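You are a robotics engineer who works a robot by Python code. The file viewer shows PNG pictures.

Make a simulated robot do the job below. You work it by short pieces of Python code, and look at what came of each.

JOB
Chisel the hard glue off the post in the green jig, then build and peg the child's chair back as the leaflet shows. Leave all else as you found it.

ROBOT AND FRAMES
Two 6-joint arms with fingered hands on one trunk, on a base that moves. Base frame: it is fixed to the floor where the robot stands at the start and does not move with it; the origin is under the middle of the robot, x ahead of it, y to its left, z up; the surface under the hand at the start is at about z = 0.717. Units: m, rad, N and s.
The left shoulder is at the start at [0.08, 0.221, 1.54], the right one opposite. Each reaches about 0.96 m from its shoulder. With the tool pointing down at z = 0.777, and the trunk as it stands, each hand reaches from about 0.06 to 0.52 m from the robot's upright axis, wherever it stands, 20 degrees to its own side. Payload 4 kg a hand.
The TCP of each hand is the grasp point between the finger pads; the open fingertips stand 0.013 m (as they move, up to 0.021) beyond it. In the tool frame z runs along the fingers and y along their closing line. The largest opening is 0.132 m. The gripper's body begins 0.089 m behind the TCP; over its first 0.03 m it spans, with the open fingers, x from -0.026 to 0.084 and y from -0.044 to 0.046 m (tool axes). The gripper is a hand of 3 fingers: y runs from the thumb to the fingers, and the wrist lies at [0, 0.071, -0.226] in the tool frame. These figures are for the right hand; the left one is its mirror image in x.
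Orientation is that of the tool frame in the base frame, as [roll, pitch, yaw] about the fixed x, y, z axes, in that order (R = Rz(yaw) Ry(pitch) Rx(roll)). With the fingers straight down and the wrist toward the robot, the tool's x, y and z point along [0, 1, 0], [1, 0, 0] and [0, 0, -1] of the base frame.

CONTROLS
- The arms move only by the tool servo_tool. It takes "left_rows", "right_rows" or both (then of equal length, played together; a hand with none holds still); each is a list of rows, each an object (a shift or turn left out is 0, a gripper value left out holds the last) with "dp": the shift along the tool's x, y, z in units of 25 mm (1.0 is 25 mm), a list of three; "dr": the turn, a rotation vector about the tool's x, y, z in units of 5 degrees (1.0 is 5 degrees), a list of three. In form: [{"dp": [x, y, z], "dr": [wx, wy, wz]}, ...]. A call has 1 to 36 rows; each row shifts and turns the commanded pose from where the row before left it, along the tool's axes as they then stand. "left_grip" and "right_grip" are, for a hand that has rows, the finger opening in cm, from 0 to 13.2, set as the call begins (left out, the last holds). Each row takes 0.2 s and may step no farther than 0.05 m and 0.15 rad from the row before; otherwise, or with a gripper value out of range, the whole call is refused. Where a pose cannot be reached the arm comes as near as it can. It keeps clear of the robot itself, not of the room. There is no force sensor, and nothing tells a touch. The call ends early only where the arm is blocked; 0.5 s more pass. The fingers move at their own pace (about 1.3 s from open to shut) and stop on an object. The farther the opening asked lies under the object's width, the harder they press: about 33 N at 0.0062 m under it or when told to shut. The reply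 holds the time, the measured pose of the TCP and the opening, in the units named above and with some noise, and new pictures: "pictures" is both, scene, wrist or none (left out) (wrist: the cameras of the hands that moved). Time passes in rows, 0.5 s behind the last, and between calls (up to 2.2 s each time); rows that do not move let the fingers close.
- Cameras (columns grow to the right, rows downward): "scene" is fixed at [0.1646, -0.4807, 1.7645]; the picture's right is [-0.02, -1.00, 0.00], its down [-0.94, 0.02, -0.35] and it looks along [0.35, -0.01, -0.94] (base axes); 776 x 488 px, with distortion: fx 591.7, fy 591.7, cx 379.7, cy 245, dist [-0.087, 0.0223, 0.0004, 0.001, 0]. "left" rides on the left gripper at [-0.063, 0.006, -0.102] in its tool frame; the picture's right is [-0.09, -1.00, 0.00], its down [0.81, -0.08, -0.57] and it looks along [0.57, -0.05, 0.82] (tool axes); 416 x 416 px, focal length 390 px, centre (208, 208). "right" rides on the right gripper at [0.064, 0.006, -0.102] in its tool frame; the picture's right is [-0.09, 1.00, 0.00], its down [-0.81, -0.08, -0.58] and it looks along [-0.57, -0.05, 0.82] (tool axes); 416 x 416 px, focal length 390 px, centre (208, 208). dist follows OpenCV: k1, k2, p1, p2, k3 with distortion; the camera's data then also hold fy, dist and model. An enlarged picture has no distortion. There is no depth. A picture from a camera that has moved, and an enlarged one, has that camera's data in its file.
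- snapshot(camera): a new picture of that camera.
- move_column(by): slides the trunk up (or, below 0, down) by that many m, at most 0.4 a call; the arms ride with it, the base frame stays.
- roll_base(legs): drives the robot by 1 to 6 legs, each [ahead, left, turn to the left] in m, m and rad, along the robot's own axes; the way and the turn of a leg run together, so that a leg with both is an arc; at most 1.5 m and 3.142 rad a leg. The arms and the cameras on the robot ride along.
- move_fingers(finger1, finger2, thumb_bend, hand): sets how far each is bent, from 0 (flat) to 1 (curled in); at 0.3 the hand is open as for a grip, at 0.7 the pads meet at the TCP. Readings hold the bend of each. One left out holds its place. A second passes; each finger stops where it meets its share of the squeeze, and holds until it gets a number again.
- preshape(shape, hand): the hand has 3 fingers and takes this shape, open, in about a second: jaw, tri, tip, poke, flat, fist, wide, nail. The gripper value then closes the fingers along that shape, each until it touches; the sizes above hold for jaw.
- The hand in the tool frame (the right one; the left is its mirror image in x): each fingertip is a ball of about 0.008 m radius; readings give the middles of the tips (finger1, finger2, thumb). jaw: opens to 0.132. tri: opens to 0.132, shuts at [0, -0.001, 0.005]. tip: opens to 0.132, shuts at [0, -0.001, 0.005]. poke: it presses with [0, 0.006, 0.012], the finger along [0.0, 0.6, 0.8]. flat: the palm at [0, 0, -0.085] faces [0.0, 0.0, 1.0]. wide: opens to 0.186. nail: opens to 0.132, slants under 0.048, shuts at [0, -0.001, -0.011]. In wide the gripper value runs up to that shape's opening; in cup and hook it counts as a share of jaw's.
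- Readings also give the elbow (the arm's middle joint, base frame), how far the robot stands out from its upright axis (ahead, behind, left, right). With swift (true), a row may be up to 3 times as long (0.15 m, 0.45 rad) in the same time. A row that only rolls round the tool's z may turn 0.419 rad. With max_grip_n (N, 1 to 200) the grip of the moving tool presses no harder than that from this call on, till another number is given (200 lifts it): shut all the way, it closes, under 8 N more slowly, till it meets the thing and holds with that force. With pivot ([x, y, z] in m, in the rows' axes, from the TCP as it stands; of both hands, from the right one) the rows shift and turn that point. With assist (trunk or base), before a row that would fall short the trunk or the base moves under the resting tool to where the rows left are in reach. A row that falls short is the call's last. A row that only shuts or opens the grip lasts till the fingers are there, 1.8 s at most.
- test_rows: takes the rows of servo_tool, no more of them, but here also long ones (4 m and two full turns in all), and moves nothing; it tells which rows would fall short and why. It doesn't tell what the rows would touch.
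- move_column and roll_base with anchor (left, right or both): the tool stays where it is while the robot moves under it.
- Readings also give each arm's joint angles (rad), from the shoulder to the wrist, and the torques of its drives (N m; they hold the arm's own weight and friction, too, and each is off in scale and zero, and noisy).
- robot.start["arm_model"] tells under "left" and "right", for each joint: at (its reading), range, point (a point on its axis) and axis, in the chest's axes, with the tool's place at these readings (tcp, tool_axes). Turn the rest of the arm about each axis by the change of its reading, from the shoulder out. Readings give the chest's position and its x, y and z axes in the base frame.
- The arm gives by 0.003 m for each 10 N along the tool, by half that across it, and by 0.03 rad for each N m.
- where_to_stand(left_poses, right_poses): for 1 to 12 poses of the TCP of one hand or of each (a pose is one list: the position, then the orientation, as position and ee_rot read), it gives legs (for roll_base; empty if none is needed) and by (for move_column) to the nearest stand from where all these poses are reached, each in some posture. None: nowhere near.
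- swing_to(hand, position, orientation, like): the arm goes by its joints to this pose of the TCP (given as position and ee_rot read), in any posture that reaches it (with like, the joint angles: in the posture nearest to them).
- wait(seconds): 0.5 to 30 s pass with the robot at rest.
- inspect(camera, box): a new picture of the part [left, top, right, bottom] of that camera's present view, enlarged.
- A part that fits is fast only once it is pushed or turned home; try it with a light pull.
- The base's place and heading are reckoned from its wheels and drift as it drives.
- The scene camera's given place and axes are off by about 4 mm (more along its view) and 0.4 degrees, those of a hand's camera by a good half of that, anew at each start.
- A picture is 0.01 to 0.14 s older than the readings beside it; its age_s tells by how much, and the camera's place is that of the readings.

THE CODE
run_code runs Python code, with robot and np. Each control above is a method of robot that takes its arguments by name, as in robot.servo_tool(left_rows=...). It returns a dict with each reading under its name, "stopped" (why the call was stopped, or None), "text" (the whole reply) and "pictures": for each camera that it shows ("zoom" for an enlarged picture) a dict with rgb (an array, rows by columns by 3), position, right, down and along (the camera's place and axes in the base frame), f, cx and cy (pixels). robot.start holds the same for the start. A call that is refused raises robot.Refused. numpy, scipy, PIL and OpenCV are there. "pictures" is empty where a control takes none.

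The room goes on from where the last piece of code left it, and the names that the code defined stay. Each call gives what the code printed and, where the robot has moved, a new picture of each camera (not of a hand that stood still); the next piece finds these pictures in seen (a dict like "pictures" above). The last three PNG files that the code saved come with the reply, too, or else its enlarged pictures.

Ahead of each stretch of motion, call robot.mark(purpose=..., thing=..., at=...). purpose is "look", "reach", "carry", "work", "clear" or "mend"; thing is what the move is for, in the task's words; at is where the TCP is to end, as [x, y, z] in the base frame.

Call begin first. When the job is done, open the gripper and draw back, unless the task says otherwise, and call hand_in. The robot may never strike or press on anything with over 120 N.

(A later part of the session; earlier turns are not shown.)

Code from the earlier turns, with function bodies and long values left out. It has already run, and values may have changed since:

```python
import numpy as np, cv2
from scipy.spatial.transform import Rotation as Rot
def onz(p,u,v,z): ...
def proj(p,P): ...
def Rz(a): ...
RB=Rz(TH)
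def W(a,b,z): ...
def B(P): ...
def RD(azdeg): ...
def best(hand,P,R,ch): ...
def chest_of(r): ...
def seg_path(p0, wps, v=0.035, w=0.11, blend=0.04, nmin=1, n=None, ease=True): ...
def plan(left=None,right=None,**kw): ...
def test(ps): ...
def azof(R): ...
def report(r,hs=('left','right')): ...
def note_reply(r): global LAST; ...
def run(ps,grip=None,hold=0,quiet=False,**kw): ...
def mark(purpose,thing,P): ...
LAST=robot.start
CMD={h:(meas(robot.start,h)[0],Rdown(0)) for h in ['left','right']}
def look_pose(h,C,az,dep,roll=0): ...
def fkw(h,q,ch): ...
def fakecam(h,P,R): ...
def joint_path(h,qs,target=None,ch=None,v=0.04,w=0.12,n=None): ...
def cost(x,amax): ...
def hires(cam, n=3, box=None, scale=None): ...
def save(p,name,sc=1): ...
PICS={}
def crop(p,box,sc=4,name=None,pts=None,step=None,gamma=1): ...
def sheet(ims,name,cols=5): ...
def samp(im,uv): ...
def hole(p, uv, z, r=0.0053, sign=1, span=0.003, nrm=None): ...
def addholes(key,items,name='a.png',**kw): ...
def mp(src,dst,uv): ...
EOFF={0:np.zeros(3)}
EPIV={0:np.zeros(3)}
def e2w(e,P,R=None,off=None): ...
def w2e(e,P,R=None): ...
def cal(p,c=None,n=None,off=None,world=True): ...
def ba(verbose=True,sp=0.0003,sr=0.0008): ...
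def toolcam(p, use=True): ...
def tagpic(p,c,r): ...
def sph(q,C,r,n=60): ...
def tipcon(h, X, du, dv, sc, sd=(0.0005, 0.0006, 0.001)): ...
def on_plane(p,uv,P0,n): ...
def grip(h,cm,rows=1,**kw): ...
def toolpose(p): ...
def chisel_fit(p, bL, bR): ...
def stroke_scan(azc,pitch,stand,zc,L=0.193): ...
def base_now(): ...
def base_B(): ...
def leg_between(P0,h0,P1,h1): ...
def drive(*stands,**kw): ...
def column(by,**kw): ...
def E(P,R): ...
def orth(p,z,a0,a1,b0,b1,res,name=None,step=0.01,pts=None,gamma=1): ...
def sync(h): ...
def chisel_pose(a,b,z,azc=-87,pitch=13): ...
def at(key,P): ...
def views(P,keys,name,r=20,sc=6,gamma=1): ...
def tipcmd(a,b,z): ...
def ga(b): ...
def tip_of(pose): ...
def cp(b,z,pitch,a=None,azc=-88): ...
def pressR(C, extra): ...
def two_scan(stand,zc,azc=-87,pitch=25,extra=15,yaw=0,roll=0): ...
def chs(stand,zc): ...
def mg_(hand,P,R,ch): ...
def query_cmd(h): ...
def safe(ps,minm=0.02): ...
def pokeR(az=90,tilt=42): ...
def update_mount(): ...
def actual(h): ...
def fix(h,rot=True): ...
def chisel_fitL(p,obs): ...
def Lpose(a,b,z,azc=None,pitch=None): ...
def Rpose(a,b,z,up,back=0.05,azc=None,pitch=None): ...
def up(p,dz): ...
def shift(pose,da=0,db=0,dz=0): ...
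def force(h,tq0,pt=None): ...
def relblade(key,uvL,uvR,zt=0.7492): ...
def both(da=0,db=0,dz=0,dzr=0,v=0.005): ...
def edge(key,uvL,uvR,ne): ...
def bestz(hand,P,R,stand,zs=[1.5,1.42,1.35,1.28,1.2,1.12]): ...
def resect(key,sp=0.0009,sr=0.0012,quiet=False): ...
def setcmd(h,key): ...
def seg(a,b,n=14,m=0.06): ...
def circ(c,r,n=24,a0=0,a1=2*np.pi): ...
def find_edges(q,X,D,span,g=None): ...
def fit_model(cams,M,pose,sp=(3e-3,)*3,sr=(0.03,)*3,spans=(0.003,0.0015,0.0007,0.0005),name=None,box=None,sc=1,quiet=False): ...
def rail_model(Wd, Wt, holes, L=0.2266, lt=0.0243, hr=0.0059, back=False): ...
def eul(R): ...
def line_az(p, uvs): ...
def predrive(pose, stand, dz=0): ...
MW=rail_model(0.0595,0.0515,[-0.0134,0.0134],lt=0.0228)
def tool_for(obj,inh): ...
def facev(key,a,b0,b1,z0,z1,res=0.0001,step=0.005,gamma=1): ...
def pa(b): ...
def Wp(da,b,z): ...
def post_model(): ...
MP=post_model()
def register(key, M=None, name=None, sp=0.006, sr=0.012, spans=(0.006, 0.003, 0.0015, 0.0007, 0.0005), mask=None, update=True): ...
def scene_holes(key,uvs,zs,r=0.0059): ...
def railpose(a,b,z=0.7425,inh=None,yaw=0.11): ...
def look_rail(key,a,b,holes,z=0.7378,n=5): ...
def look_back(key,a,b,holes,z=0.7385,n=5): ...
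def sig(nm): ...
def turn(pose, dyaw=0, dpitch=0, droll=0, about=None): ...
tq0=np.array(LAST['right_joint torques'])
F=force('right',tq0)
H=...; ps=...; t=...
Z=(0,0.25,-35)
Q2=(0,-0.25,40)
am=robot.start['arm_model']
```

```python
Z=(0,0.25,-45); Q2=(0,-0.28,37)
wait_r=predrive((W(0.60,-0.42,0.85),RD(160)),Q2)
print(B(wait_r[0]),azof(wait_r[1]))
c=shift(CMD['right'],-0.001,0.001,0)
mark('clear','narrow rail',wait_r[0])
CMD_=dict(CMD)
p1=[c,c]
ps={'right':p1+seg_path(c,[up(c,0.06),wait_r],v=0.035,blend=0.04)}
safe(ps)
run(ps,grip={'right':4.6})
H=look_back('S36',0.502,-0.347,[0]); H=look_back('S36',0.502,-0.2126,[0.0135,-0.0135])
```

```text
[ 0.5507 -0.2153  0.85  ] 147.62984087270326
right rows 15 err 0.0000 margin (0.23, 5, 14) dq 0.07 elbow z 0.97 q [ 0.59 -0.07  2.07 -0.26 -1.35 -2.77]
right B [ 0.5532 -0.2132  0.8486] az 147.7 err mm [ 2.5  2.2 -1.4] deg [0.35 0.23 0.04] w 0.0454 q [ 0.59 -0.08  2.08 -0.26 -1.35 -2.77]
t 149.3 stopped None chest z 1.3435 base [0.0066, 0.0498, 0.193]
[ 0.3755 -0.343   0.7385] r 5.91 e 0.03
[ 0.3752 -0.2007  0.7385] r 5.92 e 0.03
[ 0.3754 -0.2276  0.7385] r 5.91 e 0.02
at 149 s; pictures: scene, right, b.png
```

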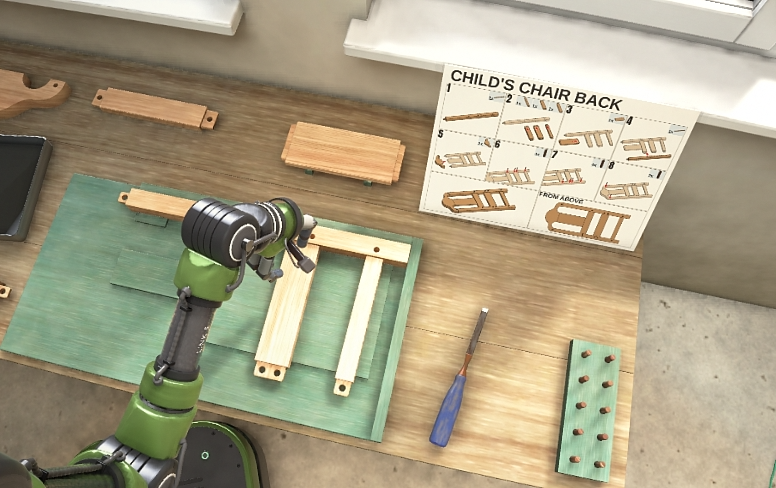

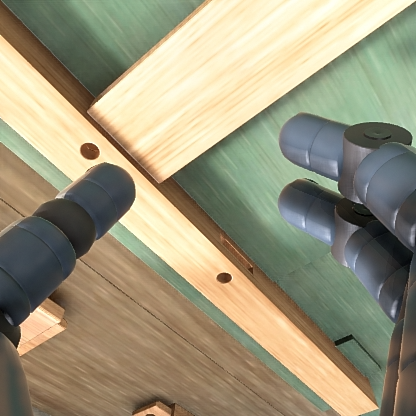

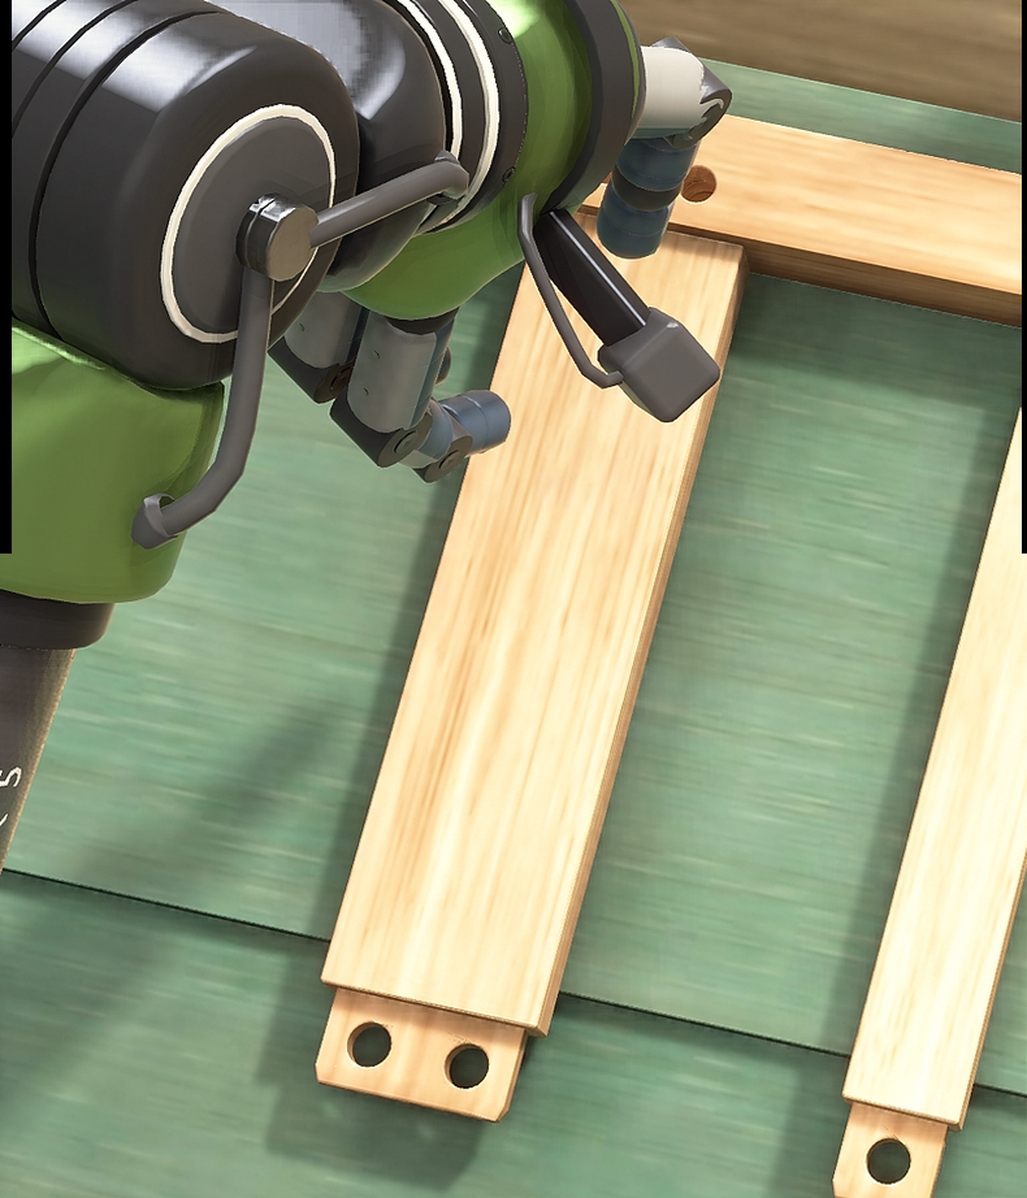

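```python
mark('reach','medium rail',W(0.847,0.1825,0.724))
drive(Z); sync('left'); sync('right')
PICS['L37']=hires('left',2); save(PICS['L37'],'a.png')
print(base_B(), B(CMD['left'][0]), azof(CMD['left'][1]))
```

```text
legs [[-0.032, 0.205, -1.21]] base (np.float64(0.0013), np.float64(0.244), -46.07)
left B [0.4945 0.0828 0.854 ] az 168.8 err mm [ 3.9  7.  -1.2] deg [ 0.06 -0.01  0.34] w 0.0513 q [-0.06 -0.12  2.13 -0.41 -1.44 -2.56]
right B [-0.053  -0.3733  0.8485] az 77.7 err mm [10.8  0.5 -1.5] deg [ 0.06 -0.42  0.48] w 0.0454 q [ 0.59 -0.08  2.08 -0.25 -1.35 -2.77]
t 152.6 stopped None chest z 1.344 base [0.0559, 0.2323, -1.036]
(np.float64(0.0013), np.float64(0.244), -46.07) [0.4945 0.0828 0.854 ] 168.8059148736702
at 153 s; pictures: scene, right, left, a.png
```

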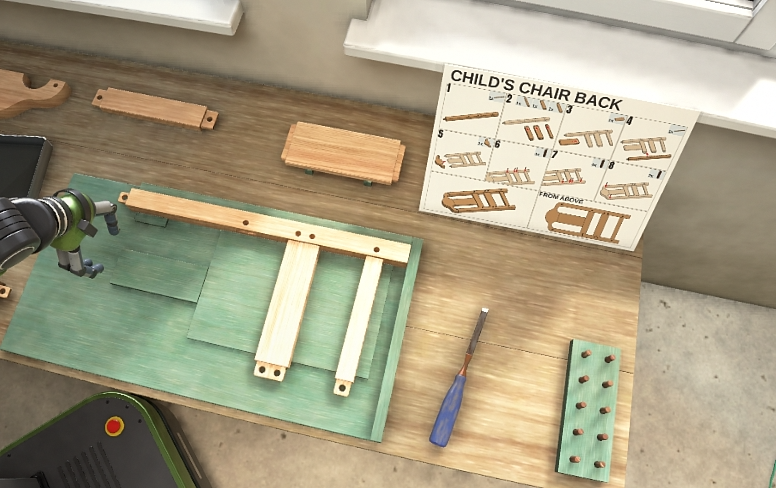

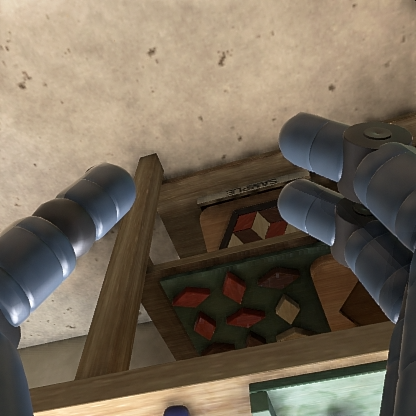

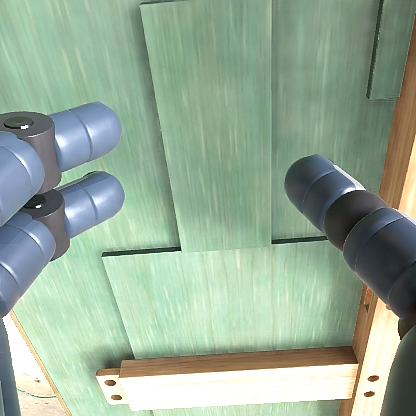

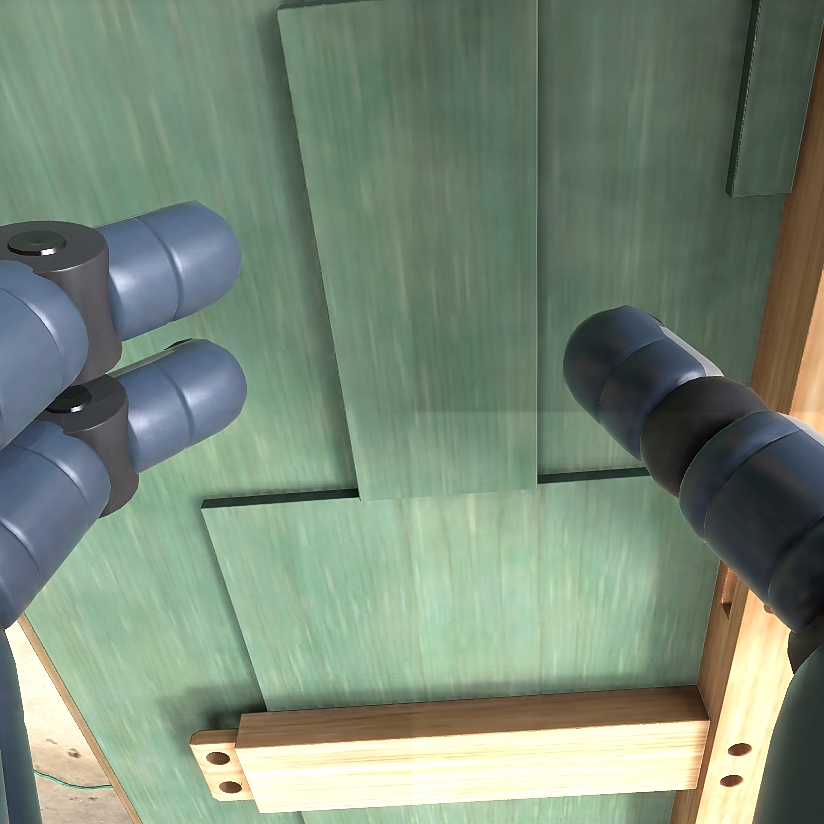

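```python
print(MP.shape, MP[:2], MW.shape)
def placeM(M,pose):
    P,R=pose; return np.c_[M[:,:3]@R.T+P, M[:,3:6]@R.T]
def circW(a,b,z,r,n=24):
    m=circ((0,0,0),r,n); return placeM(m,(W(a,b,z),RB))
MH=np.vstack([circW(0.3752,-0.2007,0.7385,0.0059),circW(0.3754,-0.2276,0.7385,0.0059),circW(0.6282,-0.1986,0.7495,0.00547),circW(0.6282,-0.2255,0.7495,0.00547)])
q=cal('L37'); 
for nm,P in [('w1',W(0.3752,-0.2007,0.7385)),('w2',W(0.3754,-0.2276,0.7385)),('p1b',W(0.6282,-0.1986,0.7495)),('p1c',W(0.6282,-0.2255,0.7495))]: print(nm,proj(q,P[None]).round(1))
for uv,z in [((218,758),0.7385),((230,787),0.7385),((739,749),0.7495),((731,781),0.7495)]: print(B(onz(q,*uv,z)))
PICS['S37']=hires('scene',4,box=(80,70,420,200)); save(PICS['S37'],'b.png')
print(PICS['S37']['rgb'].shape)
```

```text
(340, 6) [[ 0.6306 -0.0082  0.7492 -0.2328 -0.9725  0.    ]
 [ 0.6292 -0.0141  0.7492 -0.2328 -0.9725  0.    ]] (138, 6)
w1 [[227.8 751.4]]
w2 [[240.7 781. ]]
p1b [[756.8 736.8]]
p1c [[748.5 768.9]]
[ 0.369  -0.2058  0.7385]
[ 0.3686 -0.2326  0.7385]
[ 0.6213 -0.2078  0.7495]
[ 0.6212 -0.2354  0.7495]
(787, 1533, 3)
at 153 s; pictures: b.png
```

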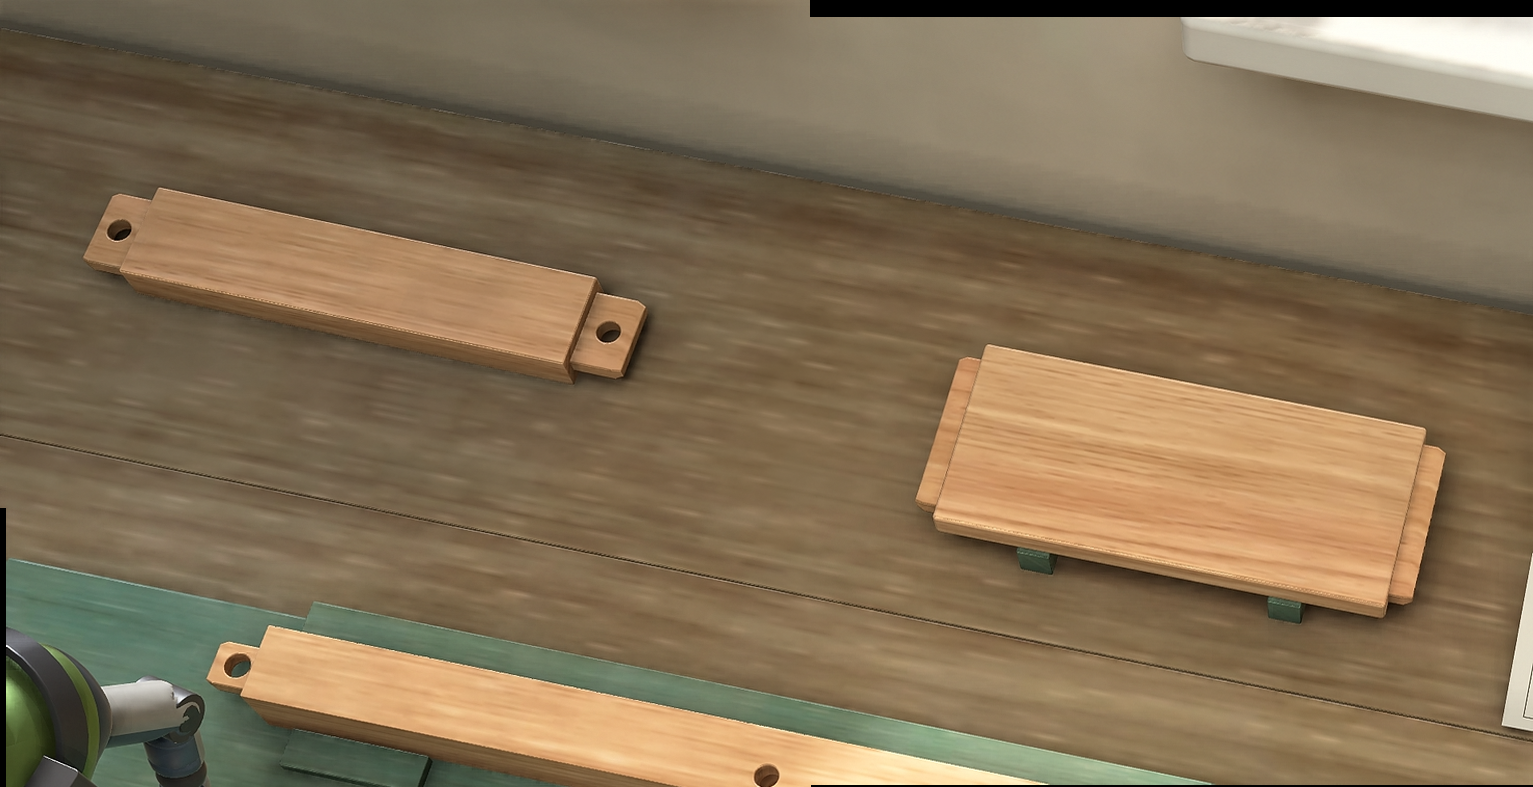

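```python
def reg_pts(key,pairs,refine=True,update=True):
    # pairs: (uv, (a,b,z), r): moves the stand's offset so that these points fit
    q=cal(key); S=[];T=[]
    for uv,p,r in pairs:
        if refine and r: uv=hole(q,uv,p[2],r=r)[0]
        S.append(onz(q,*uv,p[2])[:2]); T.append(W(*p)[:2])
    S=np.array(S);T=np.array(T); s0,t0=S.mean(0),T.mean(0); A=S-s0;Bm=T-t0
    yaw=np.arctan2((A[:,0]*Bm[:,1]-A[:,1]*Bm[:,0]).sum(),(A*Bm).sum()) if len(S)>1 else 0.
    Q=Rz(yaw)[:2,:2]; print('shift',(B(np.r_[t0-s0,0])*1000).round(1),'yaw %.2f'%np.degrees(yaw),'res',((A@Q.T-Bm)*1000).round(1).tolist())
    e=PICS[key]['epoch']; piv=e2w(e,EPIV[e])[:2]; new=Q@(piv-s0)+t0
    if update: EOFF[e]=np.r_[EOFF[e][:2]+(new-piv),EOFF[e][2]+yaw]; print('epoch',e,(EOFF[e][:2]*1000).round(1),np.degrees(EOFF[e][2]).round(2))
prs=[((218,758),(0.3752,-0.2007,0.7385),0.0059),((230,787),(0.3754,-0.2276,0.7385),0.0059),((739,749),(0.6282,-0.1986,0.7495),0.00547),((731,781),(0.6282,-0.2255,0.7495),0.00547)]
reg_pts('L37',prs); reg_pts('L37',prs,update=False)
print(base_B()); q=cal('L37'); print('pad corner',B(onz(q,279,10,0.726)),B(onz(q,360,498,0.726)),B(onz(q,537,488,0.726)),B(onz(q,537,10,0.726)))
H=scene_holes('S37',[(119,230),(608,332)],[0.721]*2)
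c=H.mean(0); d=H[0]-H[1]; yaw=np.arctan2(d[1],d[0]); print(c,np.degrees(yaw),np.linalg.norm(d))
qs=cal('S37')
for uv in [(159,188),(596,278),(566,363),(121,268)]: print(B(onz(qs,*uv,0.726)))
print(B(onz(qs,572,383,0.706)))
```

```text
shift [6.8 7.2 0. ] yaw 0.99 res [[0.1, -0.1], [0.2, -0.0], [-0.2, 0.0], [-0.1, 0.1]]
epoch 5 [1.2 3.5] 0.71
shift [ 0. -0.  0.] yaw -0.02 res [[0.1, -0.1], [0.2, 0.0], [-0.2, -0.0], [-0.1, 0.1]]
(np.float64(0.0002), np.float64(0.2426), -45.08)
pad corner [0.4656 0.1254 0.726 ] [ 0.4657 -0.0477  0.726 ] [ 0.5354 -0.0488  0.726 ] [0.5345 0.1194 0.726 ]
[0.8477 0.3072 0.721 ] r 5.91 e 0.09
[0.8442 0.0547 0.721 ] r 5.92 e 0.06
[0.846  0.1809 0.721 ] 89.20218938213083 0.2524802845652147
[0.8719 0.2936 0.726 ]
[0.8689 0.0675 0.726 ]
[0.8205 0.0665 0.726 ]
[0.8246 0.2943 0.726 ]
[0.821  0.0697 0.706 ]
at 153 s; pictures: none, as the robot has not moved
```

```python
fix('left')
MM=rail_model(0.0478,0.040,[0])
g=E(W(0.8465,0.1809,0.7235),RD(179.2)); hov=up(g,0.035)
mark('reach','medium rail',g[0])
mid=E(W(0.74,0.155,0.81),RD(177))
ps=plan(left=[mid,hov],v=0.04,blend=0.06); safe(ps); run(ps,grip={'left':6.2})
PICS['L38']=hires('left',2)
tp=toolpose('L38'); print(B(tp[0]),azof(tp[1]),eul(tp[1]))
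pose0=(W(0.846,0.1809,0.726),RB@Rz(np.radians(89.2-180)))
o=fit_model(cal('L38'),MM,pose0,name='a.png'); print(B(o[0]),eul(o[1]))
```

```text
fix left [ 0.6 -1.7  0.7] [-0.08  0.04 -0.05]
left rows 11 err 0.0000 margin (0.22, 5, 8) dq 0.20 elbow z 0.97 q [ 0.5   0.63  0.81 -0.25 -0.78 -2.76]
left B [0.8449 0.1677 0.7584] az 178.5 err mm [-0.4  1.  -0.1] deg [0.06 0.03 0.06] w 0.062 q [ 0.51  0.61  0.86 -0.24 -0.8  -2.77]
t 156.0 stopped None chest z 1.3434 base [0.0559, 0.2322, -1.034]
[0.847  0.1801 0.7594] 179.25816093924348 [-90.74   0.06 179.93]
fit: med [0.095] mm, good [72], moved [-0.28  1.16  4.27] [-0.39  1.68  0.3 ]
[0.8472 0.1812 0.7303] [-90.5    1.68  -0.39]
at 156 s; pictures: scene, left, a.png
```

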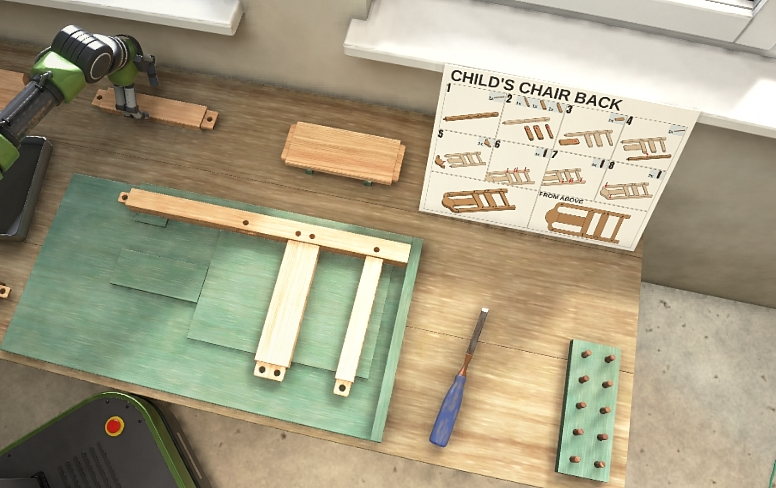

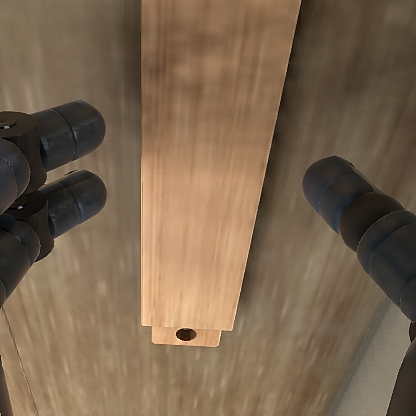

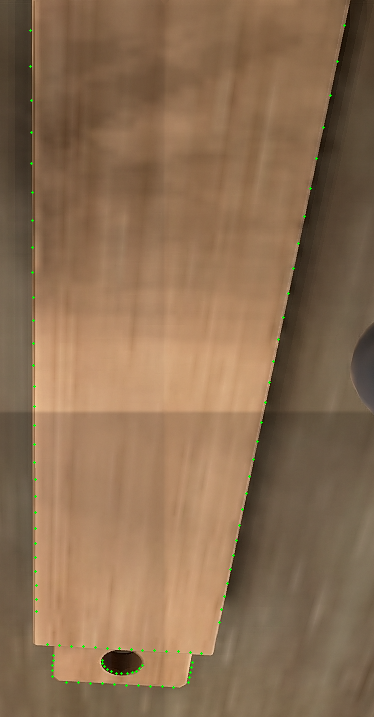

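```python
for wd in (0.0486,0.0492,0.0498):
    o=fit_model(cal('L38'),rail_model(wd,0.040,[0],lt=0.0228),pose0,quiet=True); print(wd,B(o[0]),eul(o[1]))
print(LAST['left_fingertips'])
t=shift(CMD['left'],0.0,0.0005,0.7238-0.7594)
ps=plan(left=[t],v=0.015); safe(ps); run(ps)
P,R=actual('left'); print(B(P),eul(R))
```

```text
0.0486 [0.8471 0.1816 0.7286] [-90.7    0.67  -0.17]
0.0492 [0.8472 0.1796 0.7269] [-90.72   0.58  -0.4 ]
0.0498 [0.8472 0.1774 0.7253] [-90.71   0.55  -0.38]
[[-0.0117, 0.0379, 0.0038], [0.0118, 0.0397, 0.0052], [-0.0004, -0.0391, 0.0027]]
left rows 4 err 0.0000 margin (0.25, 5, 0) dq 0.07 elbow z 1.06 q [ 0.5   0.68  0.62 -0.29 -0.64 -2.71]
left B [0.8455 0.1658 0.7241] az 178.4 err mm [ 0.2 -1.4  1.2] deg [ 0.06  0.03 -0.06] w 0.062 q [ 0.5   0.67  0.64 -0.28 -0.65 -2.71]
t 157.4 stopped None chest z 1.3434 base [0.0559, 0.2322, -1.034]
[0.8485 0.1805 0.7226] [-90.85   0.17 179.93]
at 157 s; pictures: scene, left
```

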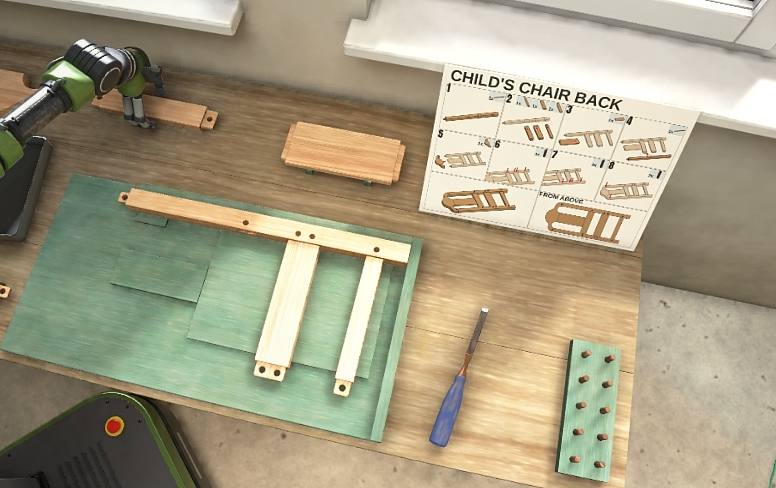

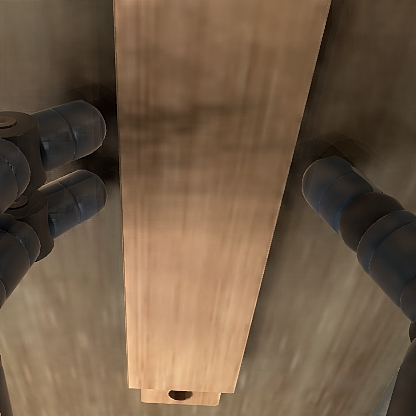

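```python
grip('left',0,max_grip_n=200) if False else grip('left',0)
PICS['L39']=hires('left',2)
MM=rail_model(0.0494,0.040,[0],lt=0.0228)
tp=toolpose('L39'); o=fit_model(cal('L39'),MM,pose0,name='a.png'); print(B(tp[0]),B(o[0]),eul(o[1]))
INM=(tp[1].T@(o[0]-tp[0]),tp[1].T@o[1]); print(INM, LAST['left_fingertips'])
ch=chest_of(LAST)
print([mg_('left',*E(W(a,-0.097,z),RD(-90)),ch) for a,z in ((0.47,0.79),(0.47,0.74),(0.505,0.74))])
```

```text
left B [0.8459 0.167  0.7232] az 178.5 err mm [ 0.6 -0.2  0.3] deg [0.06 0.03 0.06] w 0.0448 q [ 0.51  0.67  0.65 -0.28 -0.66 -2.71]
t 159.5 stopped None chest z 1.3433 base [0.0559, 0.2322, -1.034]
fit: med [0.075] mm, good [98], moved [2.9  0.44 3.34] [5.08 0.99 0.07]
[0.8484 0.1809 0.7243] [0.8464 0.178  0.7293] [-90.69   0.98   5.08]
(array([ 0.0029,  0.0019, -0.0051]), array([[ 0.9999,  0.0014,  0.0168],
       [-0.0001, -0.9961,  0.0885],
       [ 0.0169, -0.0884, -0.9959]])) [[-0.0121, 0.0307, 0.0049], [0.0116, 0.0315, 0.0054], [0.0003, -0.0282, 0.0019]]
['    --    ', '    --    ', '0.03(-0.6)']
at 159 s; pictures: scene, left, a.png
```

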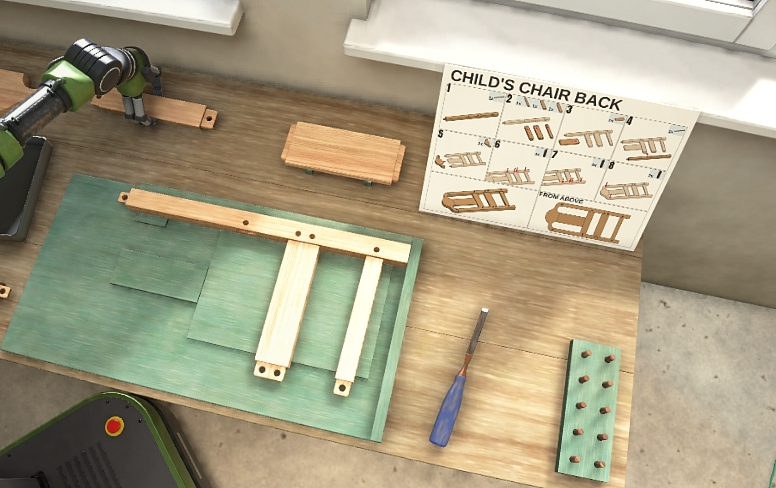

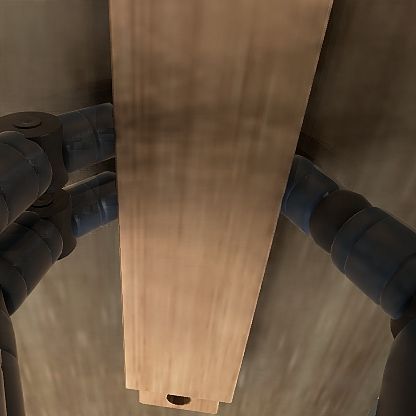

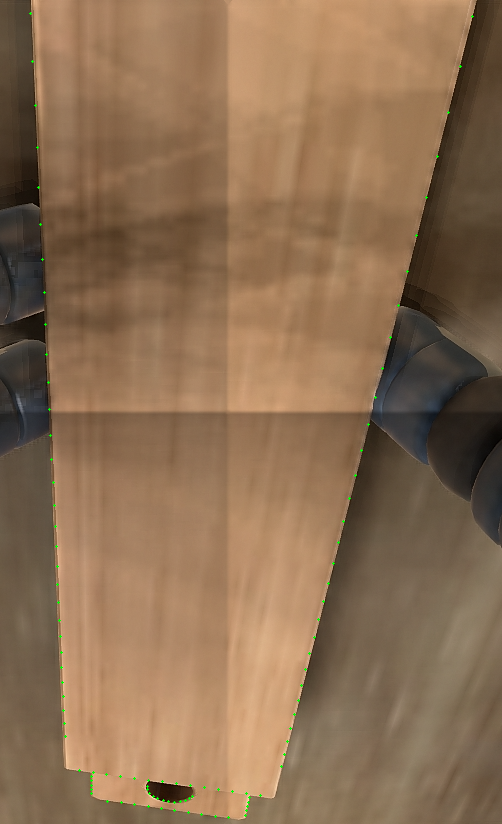

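```python
def arc_stands(s0,s1,n=12):
    p0=np.array(s0[:2],float);p1=np.array(s1[:2],float); dh=np.radians(s1[2]-s0[2]); out=[]
    def G(t):
        x=dh*t
        return np.array([[np.sin(x),np.cos(x)-1],[1-np.cos(x),np.sin(x)]])/dh if abs(dh)>1e-6 else np.eye(2)*t
    v=np.linalg.solve(G(1),p1-p0)
    return [(*(p0+G(t)@v),s0[2]+np.degrees(dh)*t) for t in np.linspace(0,1,n)]
st=arc_stands(base_B(),Q2)
print(np.round(st,3))
for P,az in [((0.53,-0.03,0.81),-135),((0.50,-0.06,0.80),-130),((0.55,0.0,0.81),-135),((0.50,-0.06,0.80),-120)]:
    print(P,az,[mg_('left',W(*P),RD(az),chs(s,1.344)) for s in st])
```

```text
[[  0.      0.242 -44.96 ]
 [ -0.031   0.201 -37.509]
 [ -0.057   0.156 -30.058]
 [ -0.077   0.109 -22.607]
 [ -0.09    0.059 -15.156]
 [ -0.097   0.007  -7.705]
 [ -0.097  -0.045  -0.255]
 [ -0.09   -0.096   7.196]
 [ -0.077  -0.146  14.647]
 [ -0.057  -0.194  22.098]
 [ -0.031  -0.239  29.549]
 [  0.     -0.28   37.   ]]
(0.53, -0.03, 0.81) -135 ['0.13(-1.5)', '0.21(-1.6)', '0.28(-1.7)', '0.35(-1.7)', '0.41(-1.8)', '0.48(-1.8)', '0.54(-1.9)', '0.59(-2.0)', '0.65(-2.0)', '0.69(-2.1)', '0.73(-2.2)', '0.75(-2.3)']
(0.5, -0.06, 0.8) -130 ['0.07(-1.4)', '0.14(-1.4)', '0.20(-1.5)', '0.27(-1.6)', '0.33(-1.6)', '0.39(-1.7)', '0.45(-1.7)', '0.50(-1.8)', '0.55(-1.9)', '0.60(-2.0)', '0.64(-2.0)', '0.68(-2.1)']
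(0.55, 0.0, 0.81) -135 ['0.16(-1.6)', '0.24(-1.7)', '0.31(-1.7)', '0.38(-1.8)', '0.45(-1.8)', '0.52(-1.9)', '0.59(-1.9)', '0.64(-2.0)', '0.70(-2.1)', '0.75(-2.1)', '0.79(-2.2)', '0.72(-2.3)']
(0.5, -0.06, 0.8) -120 ['    --    ', '0.05(-1.3)', '0.11(-1.3)', '0.18(-1.4)', '0.24(-1.5)', '0.30(-1.5)', '0.36(-1.6)', '0.41(-1.7)', '0.46(-1.7)', '0.51(-1.8)', '0.55(-1.9)', '0.59(-2.0)']
at 159 s; pictures: none, as the robot has not moved
```

```python
def objpose(a,b,z,yaw,inh,pitch=0,roll=0):
    return E(*tool_for((W(a,b,z),RB@Rot.from_euler('zyx',[0,0,0]).as_matrix()@Rz(np.radians(yaw))@Rot.from_euler('y',pitch,degrees=True).as_matrix()@Rot.from_euler('x',roll,degrees=True).as_matrix()),inh))
t=objpose(0.55,0.0,0.812,-50,INM); print(azof(t[1]))
mark('carry','medium rail',W(0.47,-0.097,0.74))
c=CMD['left']
ps=plan(left=[shift(c,-0.003,0,0.03),objpose(0.76,0.135,0.80,-80,INM),t],v=0.035,blend=0.05); safe(ps); run(ps)
PICS['L40']=hires('left',2); tp=toolpose('L40')
o=fit_model(cal('L40'),MM,(tp[0]+tp[1]@INM[0],tp[1]@INM[1]),name='a.png'); print(B(o[0]),eul(o[1]))
INM=(tp[1].T@(o[0]-tp[0]),tp[1].T@o[1]); print(INM)
```

```text
-140.7175000960494
left rows 13 err 0.0000 margin (0.23, 4, 12) dq 0.16 elbow z 0.99 q [-0.12  0.26  1.56 -0.63 -1.78 -1.68]
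left B [ 0.5433 -0.0073  0.8055] az -140.7 err mm [-2.7  0.  -1.2] deg [ 0.09 -0.22  0.03] w 0.0448 q [-0.12  0.25  1.58 -0.63 -1.78 -1.68]
t 163.2 stopped None chest z 1.3453 base [0.0559, 0.2322, -1.034]
fit: med [0.077] mm, good [82], moved [-0.63  0.03 -0.02] [ 0.31 -0.27 -0.04]
[0.5482 0.0007 0.8104] [-49.99  -0.32   0.56]
(array([ 0.0023,  0.0019, -0.0051]), array([[ 0.9999,  0.0021,  0.0121],
       [ 0.001 , -0.9956,  0.0938],
       [ 0.0122, -0.0938, -0.9955]]))
at 163 s; pictures: scene, left, a.png
```

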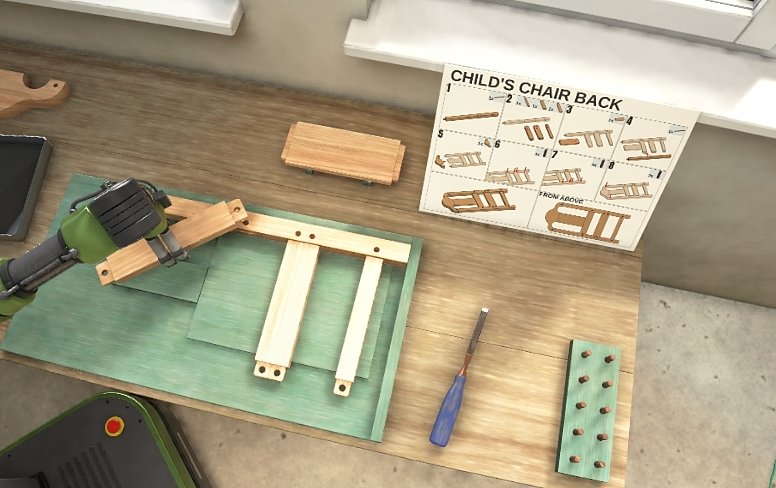

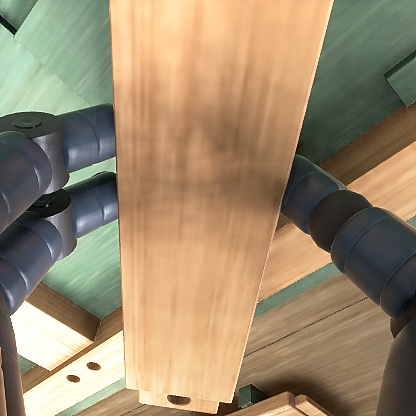

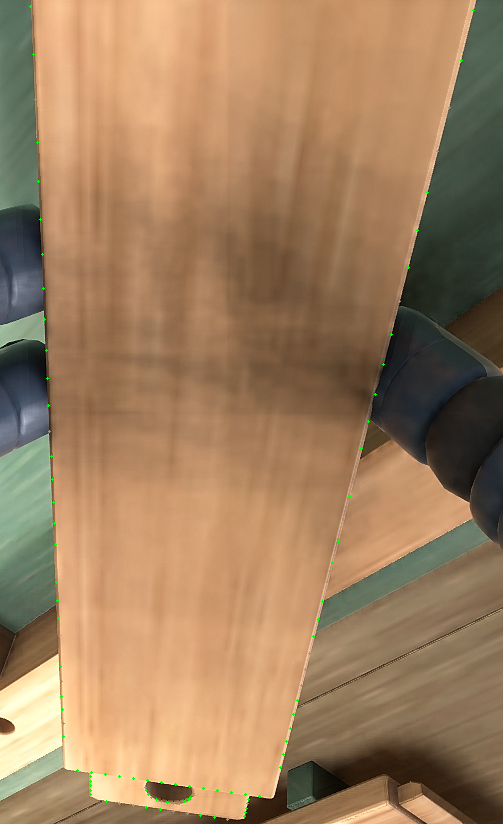

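```python
X=np.array([o[0]+o[1]@np.array([s*0.1262,0,-0.005]) for s in (1,-1)]); print(B(X[0]),B(X[1]))
PICS['S40']=hires('scene',4,box=(85,185,260,300)); H=scene_holes('S40',at('S40',X),X[:,2])
drive(Q2,anchor='left'); sync('left'); sync('right')
print(base_B(), B(CMD['left'][0]), azof(CMD['left'][1]))
PICS['L41']=hires('left',2); save(PICS['L41'],'a.png')
PICS['R41']=hires('right',2); save(PICS['R41'],'b.png')
```

```text
[ 0.6294 -0.0959  0.8061] [0.4672 0.0974 0.8047]
[ 0.6287 -0.0934  0.8061] r 5.97 e 0.05
[0.466  0.099  0.8047] r 6.01 e 0.07
legs [[0.039, -0.568, 1.431]] base (np.float64(0.016), np.float64(-0.2621), 40.18)
left B [0.5399 0.0412 0.8066] az -137.4 err mm [-6.1 48.6 -0.1] deg [-0.28  0.13  3.35] w 0.0439 q [-0.59  0.56  1.1  -0.37 -1.17 -2.43]
right B [ 0.6113 -0.3733  0.8479] az 162.8 err mm [-3.4 -2.8 -0.6] deg [-0.11  0.21 -0.05] w 0.0454 q [ 0.59 -0.08  2.08 -0.25 -1.35 -2.77]
t 175.1 stopped None chest z 1.344 base [-0.0533, -0.2607, 0.452]
(np.float64(0.016), np.float64(-0.2621), 40.18) [0.5399 0.0412 0.8066] -137.38029694485516
at 175 s; pictures: scene, right, left, a.png, b.png
```

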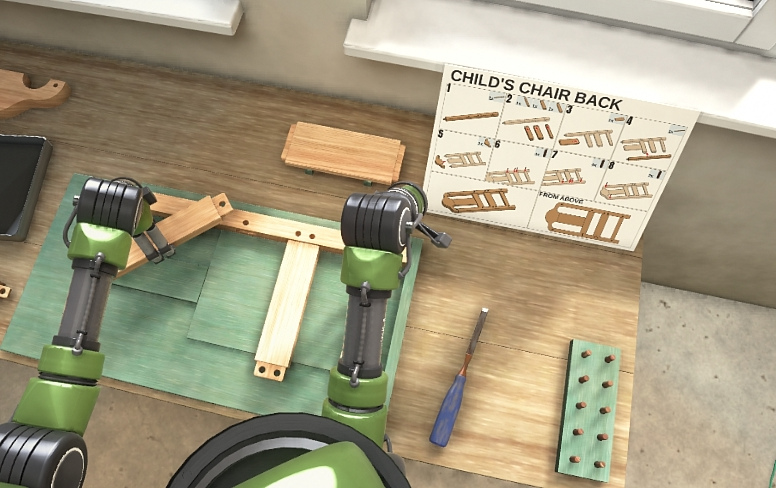

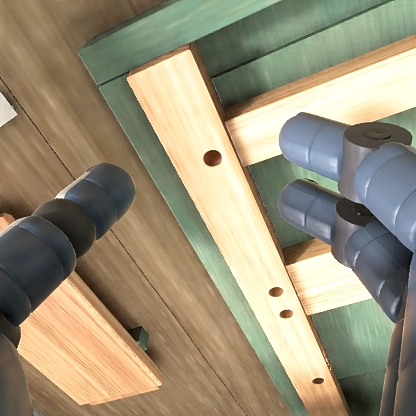

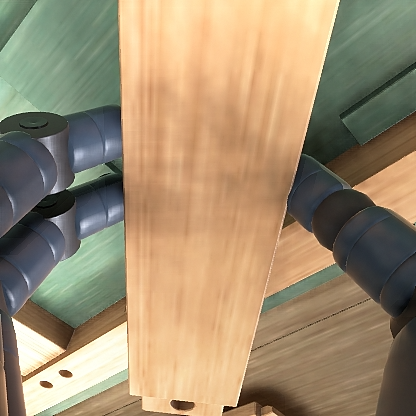

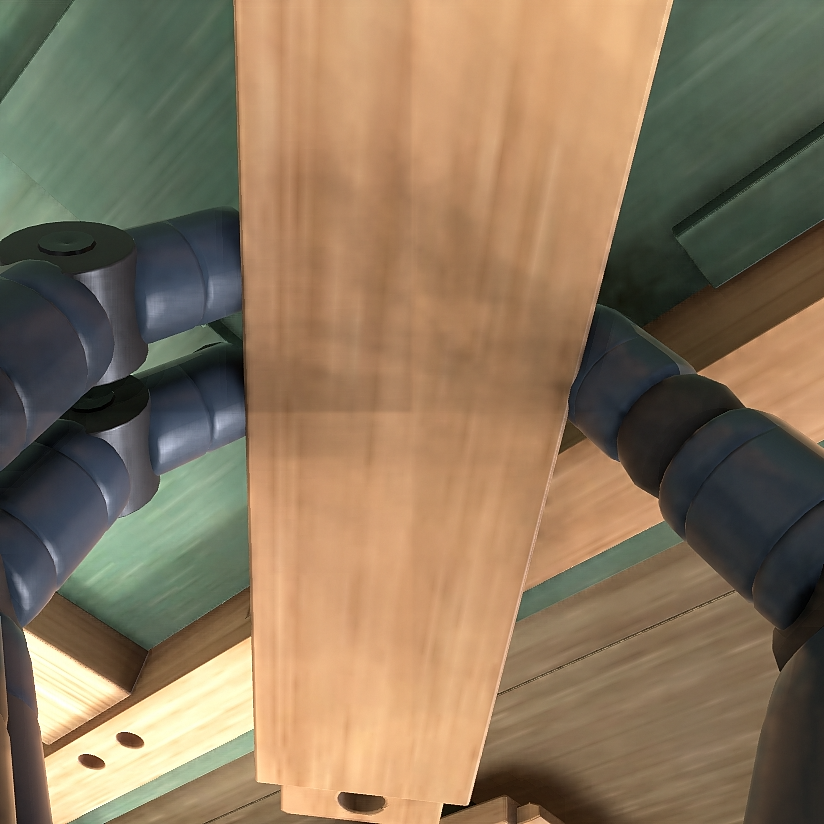

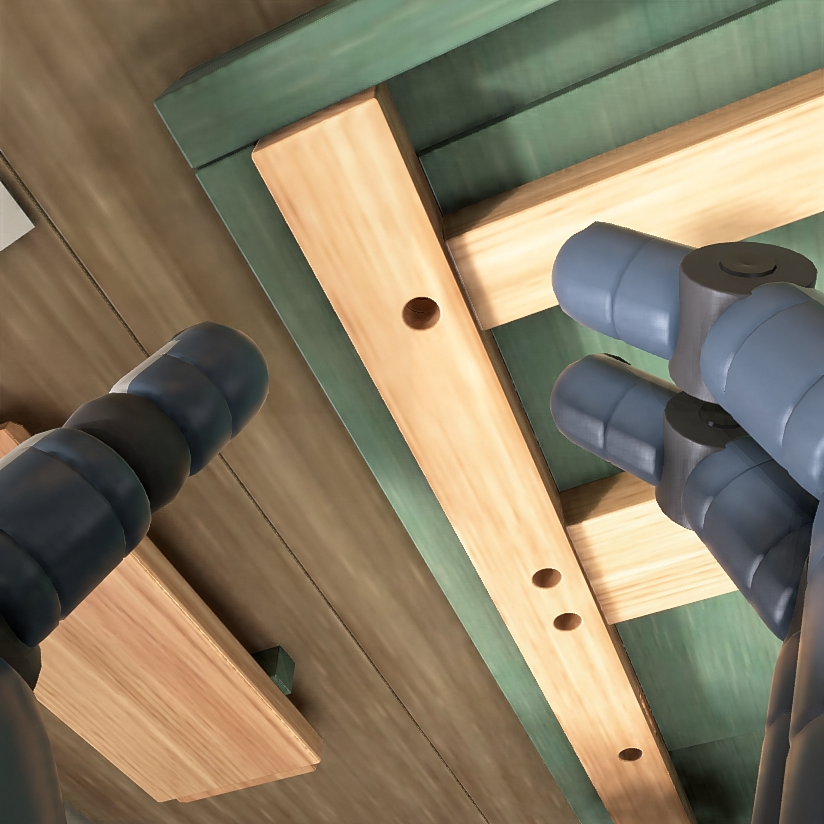

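```python
P1H={'a':(0.6280,-0.0972,0.7495),'b':(0.6282,-0.1986,0.7495),'c':(0.6282,-0.2255,0.7495),'d':(0.6285,-0.3467,0.7495)}
PICS['S41']=hires('scene',4,box=(115,180,330,260))
H=scene_holes('S41',at('S41',np.array([W(*P1H[k]) for k in 'abc'])),[0.7495]*3,r=0.00547)
prs=[((421,313),P1H['d'],0.00547),((546,578),P1H['c'],0.00547),((567,622),P1H['b'],0.00547),((630,754),P1H['a'],0.00547)]
reg_pts('R41',prs); reg_pts('R41',prs,update=False)
reg_pts('L41',[((130,740),P1H['b'],0.00547),((91,761),P1H['c'],0.00547)],update=False)
tp=toolpose('L41')
o=fit_model(cal('L41'),MM,(tp[0]+tp[1]@INM[0],tp[1]@INM[1]),spans=(0.004,0.002,0.001,0.0005),name='a.png'); print(B(o[0]),eul(o[1]))
INM=(tp[1].T@(o[0]-tp[0]),tp[1].T@o[1]); print(INM, LAST['left_fingertips'])
X=np.array([o[0]+o[1]@np.array([s*0.1262,0,-0.005]) for s in (1,)]); print(B(X[0])); scene_holes('S41',at('S41',X),X[:,2])
print(base_B())
```

```text
[ 0.6279 -0.0974  0.7495] r 5.49 e 0.05
[ 0.6282 -0.1986  0.7495] r 5.47 e 0.06
[ 0.6283 -0.2255  0.7495] r 5.46 e 0.04
shift [ -1. -27.   0.] yaw -1.31 res [[-0.2, -0.5], [0.0, -0.1], [0.1, 0.1], [0.1, 0.5]]
epoch 6 [ 1.9 -9.9] -0.6
shift [ 0. -0.  0.] yaw -0.01 res [[-0.2, -0.5], [0.0, -0.0], [0.0, 0.1], [0.1, 0.4]]
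shift [-0.1  4.8  0. ] yaw -0.12 res [[0.0, 0.2], [-0.0, -0.2]]
fit: med [0.057] mm, good [79], moved [-0.63  2.08 -0.84] [-1.66 -1.65  0.16]
[0.5491 0.0256 0.8103] [-47.95  -2.09  -1.75]
(array([ 0.0016, -0.0002, -0.0044]), array([[ 0.9999, -0.0006, -0.0167],
       [ 0.0005, -0.9979,  0.0649],
       [-0.0167, -0.0649, -0.9978]])) [[-0.0115, 0.0284, 0.0051], [0.0118, 0.0296, 0.0034], [0.0001, -0.0294, 0.0044]]
[ 0.6335 -0.0683  0.81  ]
[ 0.6323 -0.0654  0.81  ] r 5.89 e 0.07
(np.float64(0.0135), np.float64(-0.2751), 38.87)
at 175 s; pictures: a.png
```

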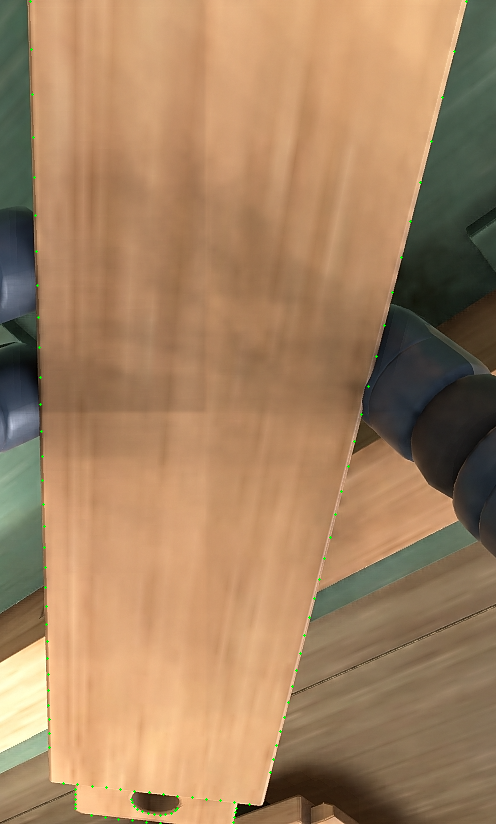

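```python
fix('left')
t=objpose(0.471,-0.0972-0.003,0.758,0.11,INM,pitch=0.3); print(azof(t[1]),eul(t[1]))
m=objpose(0.48,-0.085,0.785,-6,INM)
mark('carry','medium rail',up(t,-0.015)[0])
ps=plan(left=[m,t],v=0.025,w=0.09,blend=0.03); safe(ps); run(ps)
PICS['L42']=hires('left',2); tp=toolpose('L42')
o=fit_model(cal('L42'),MM,(tp[0]+tp[1]@INM[0],tp[1]@INM[1]),name='a.png'); print(B(o[0]),eul(o[1]))
INM=(tp[1].T@(o[0]-tp[0]),tp[1].T@o[1]); print(INM, LAST['left_fingertips'])
save(PICS['L42'],'a.png')
PICS['S42']=hires('scene',4,box=(170,200,290,390)); save(PICS['S42'],'b.png')
```

```text
fix left [ 0.4 -0.2 -0.7] [-0.11  0.05 -0.14]
-89.24492692405134 [  0.67   1.26 176.28]
left rows 11 err 0.0000 margin (0.33, 4, 9) dq 0.11 elbow z 1.03 q [-0.87  0.49  1.05 -0.62 -1.68 -1.41]
left B [ 0.4609 -0.0858  0.7524] az -89.0 err mm [-2.4  1.1 -1.2] deg [0.13 0.35 0.17] w 0.0439 q [-0.87  0.48  1.06 -0.62 -1.68 -1.42]
t 177.8 stopped None chest z 1.3436 base [-0.0533, -0.2607, 0.452]
fit: med [0.065] mm, good [90], moved [-1.02 -0.24  0.76] [0.03 0.06 0.01]
[ 0.4702 -0.099   0.7568] [0.2  0.67 0.22]
(array([ 0.0006,  0.    , -0.0052]), array([[ 0.9999, -0.0007, -0.0156],
       [ 0.0003, -0.9979,  0.0654],
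       [-0.0156, -0.0654, -0.9977]])) [[-0.0115, 0.0284, 0.0051], [0.0118, 0.0296, 0.0034], [0.0001, -0.0294, 0.0044]]
at 178 s; pictures: scene, left, a.png, b.png
```

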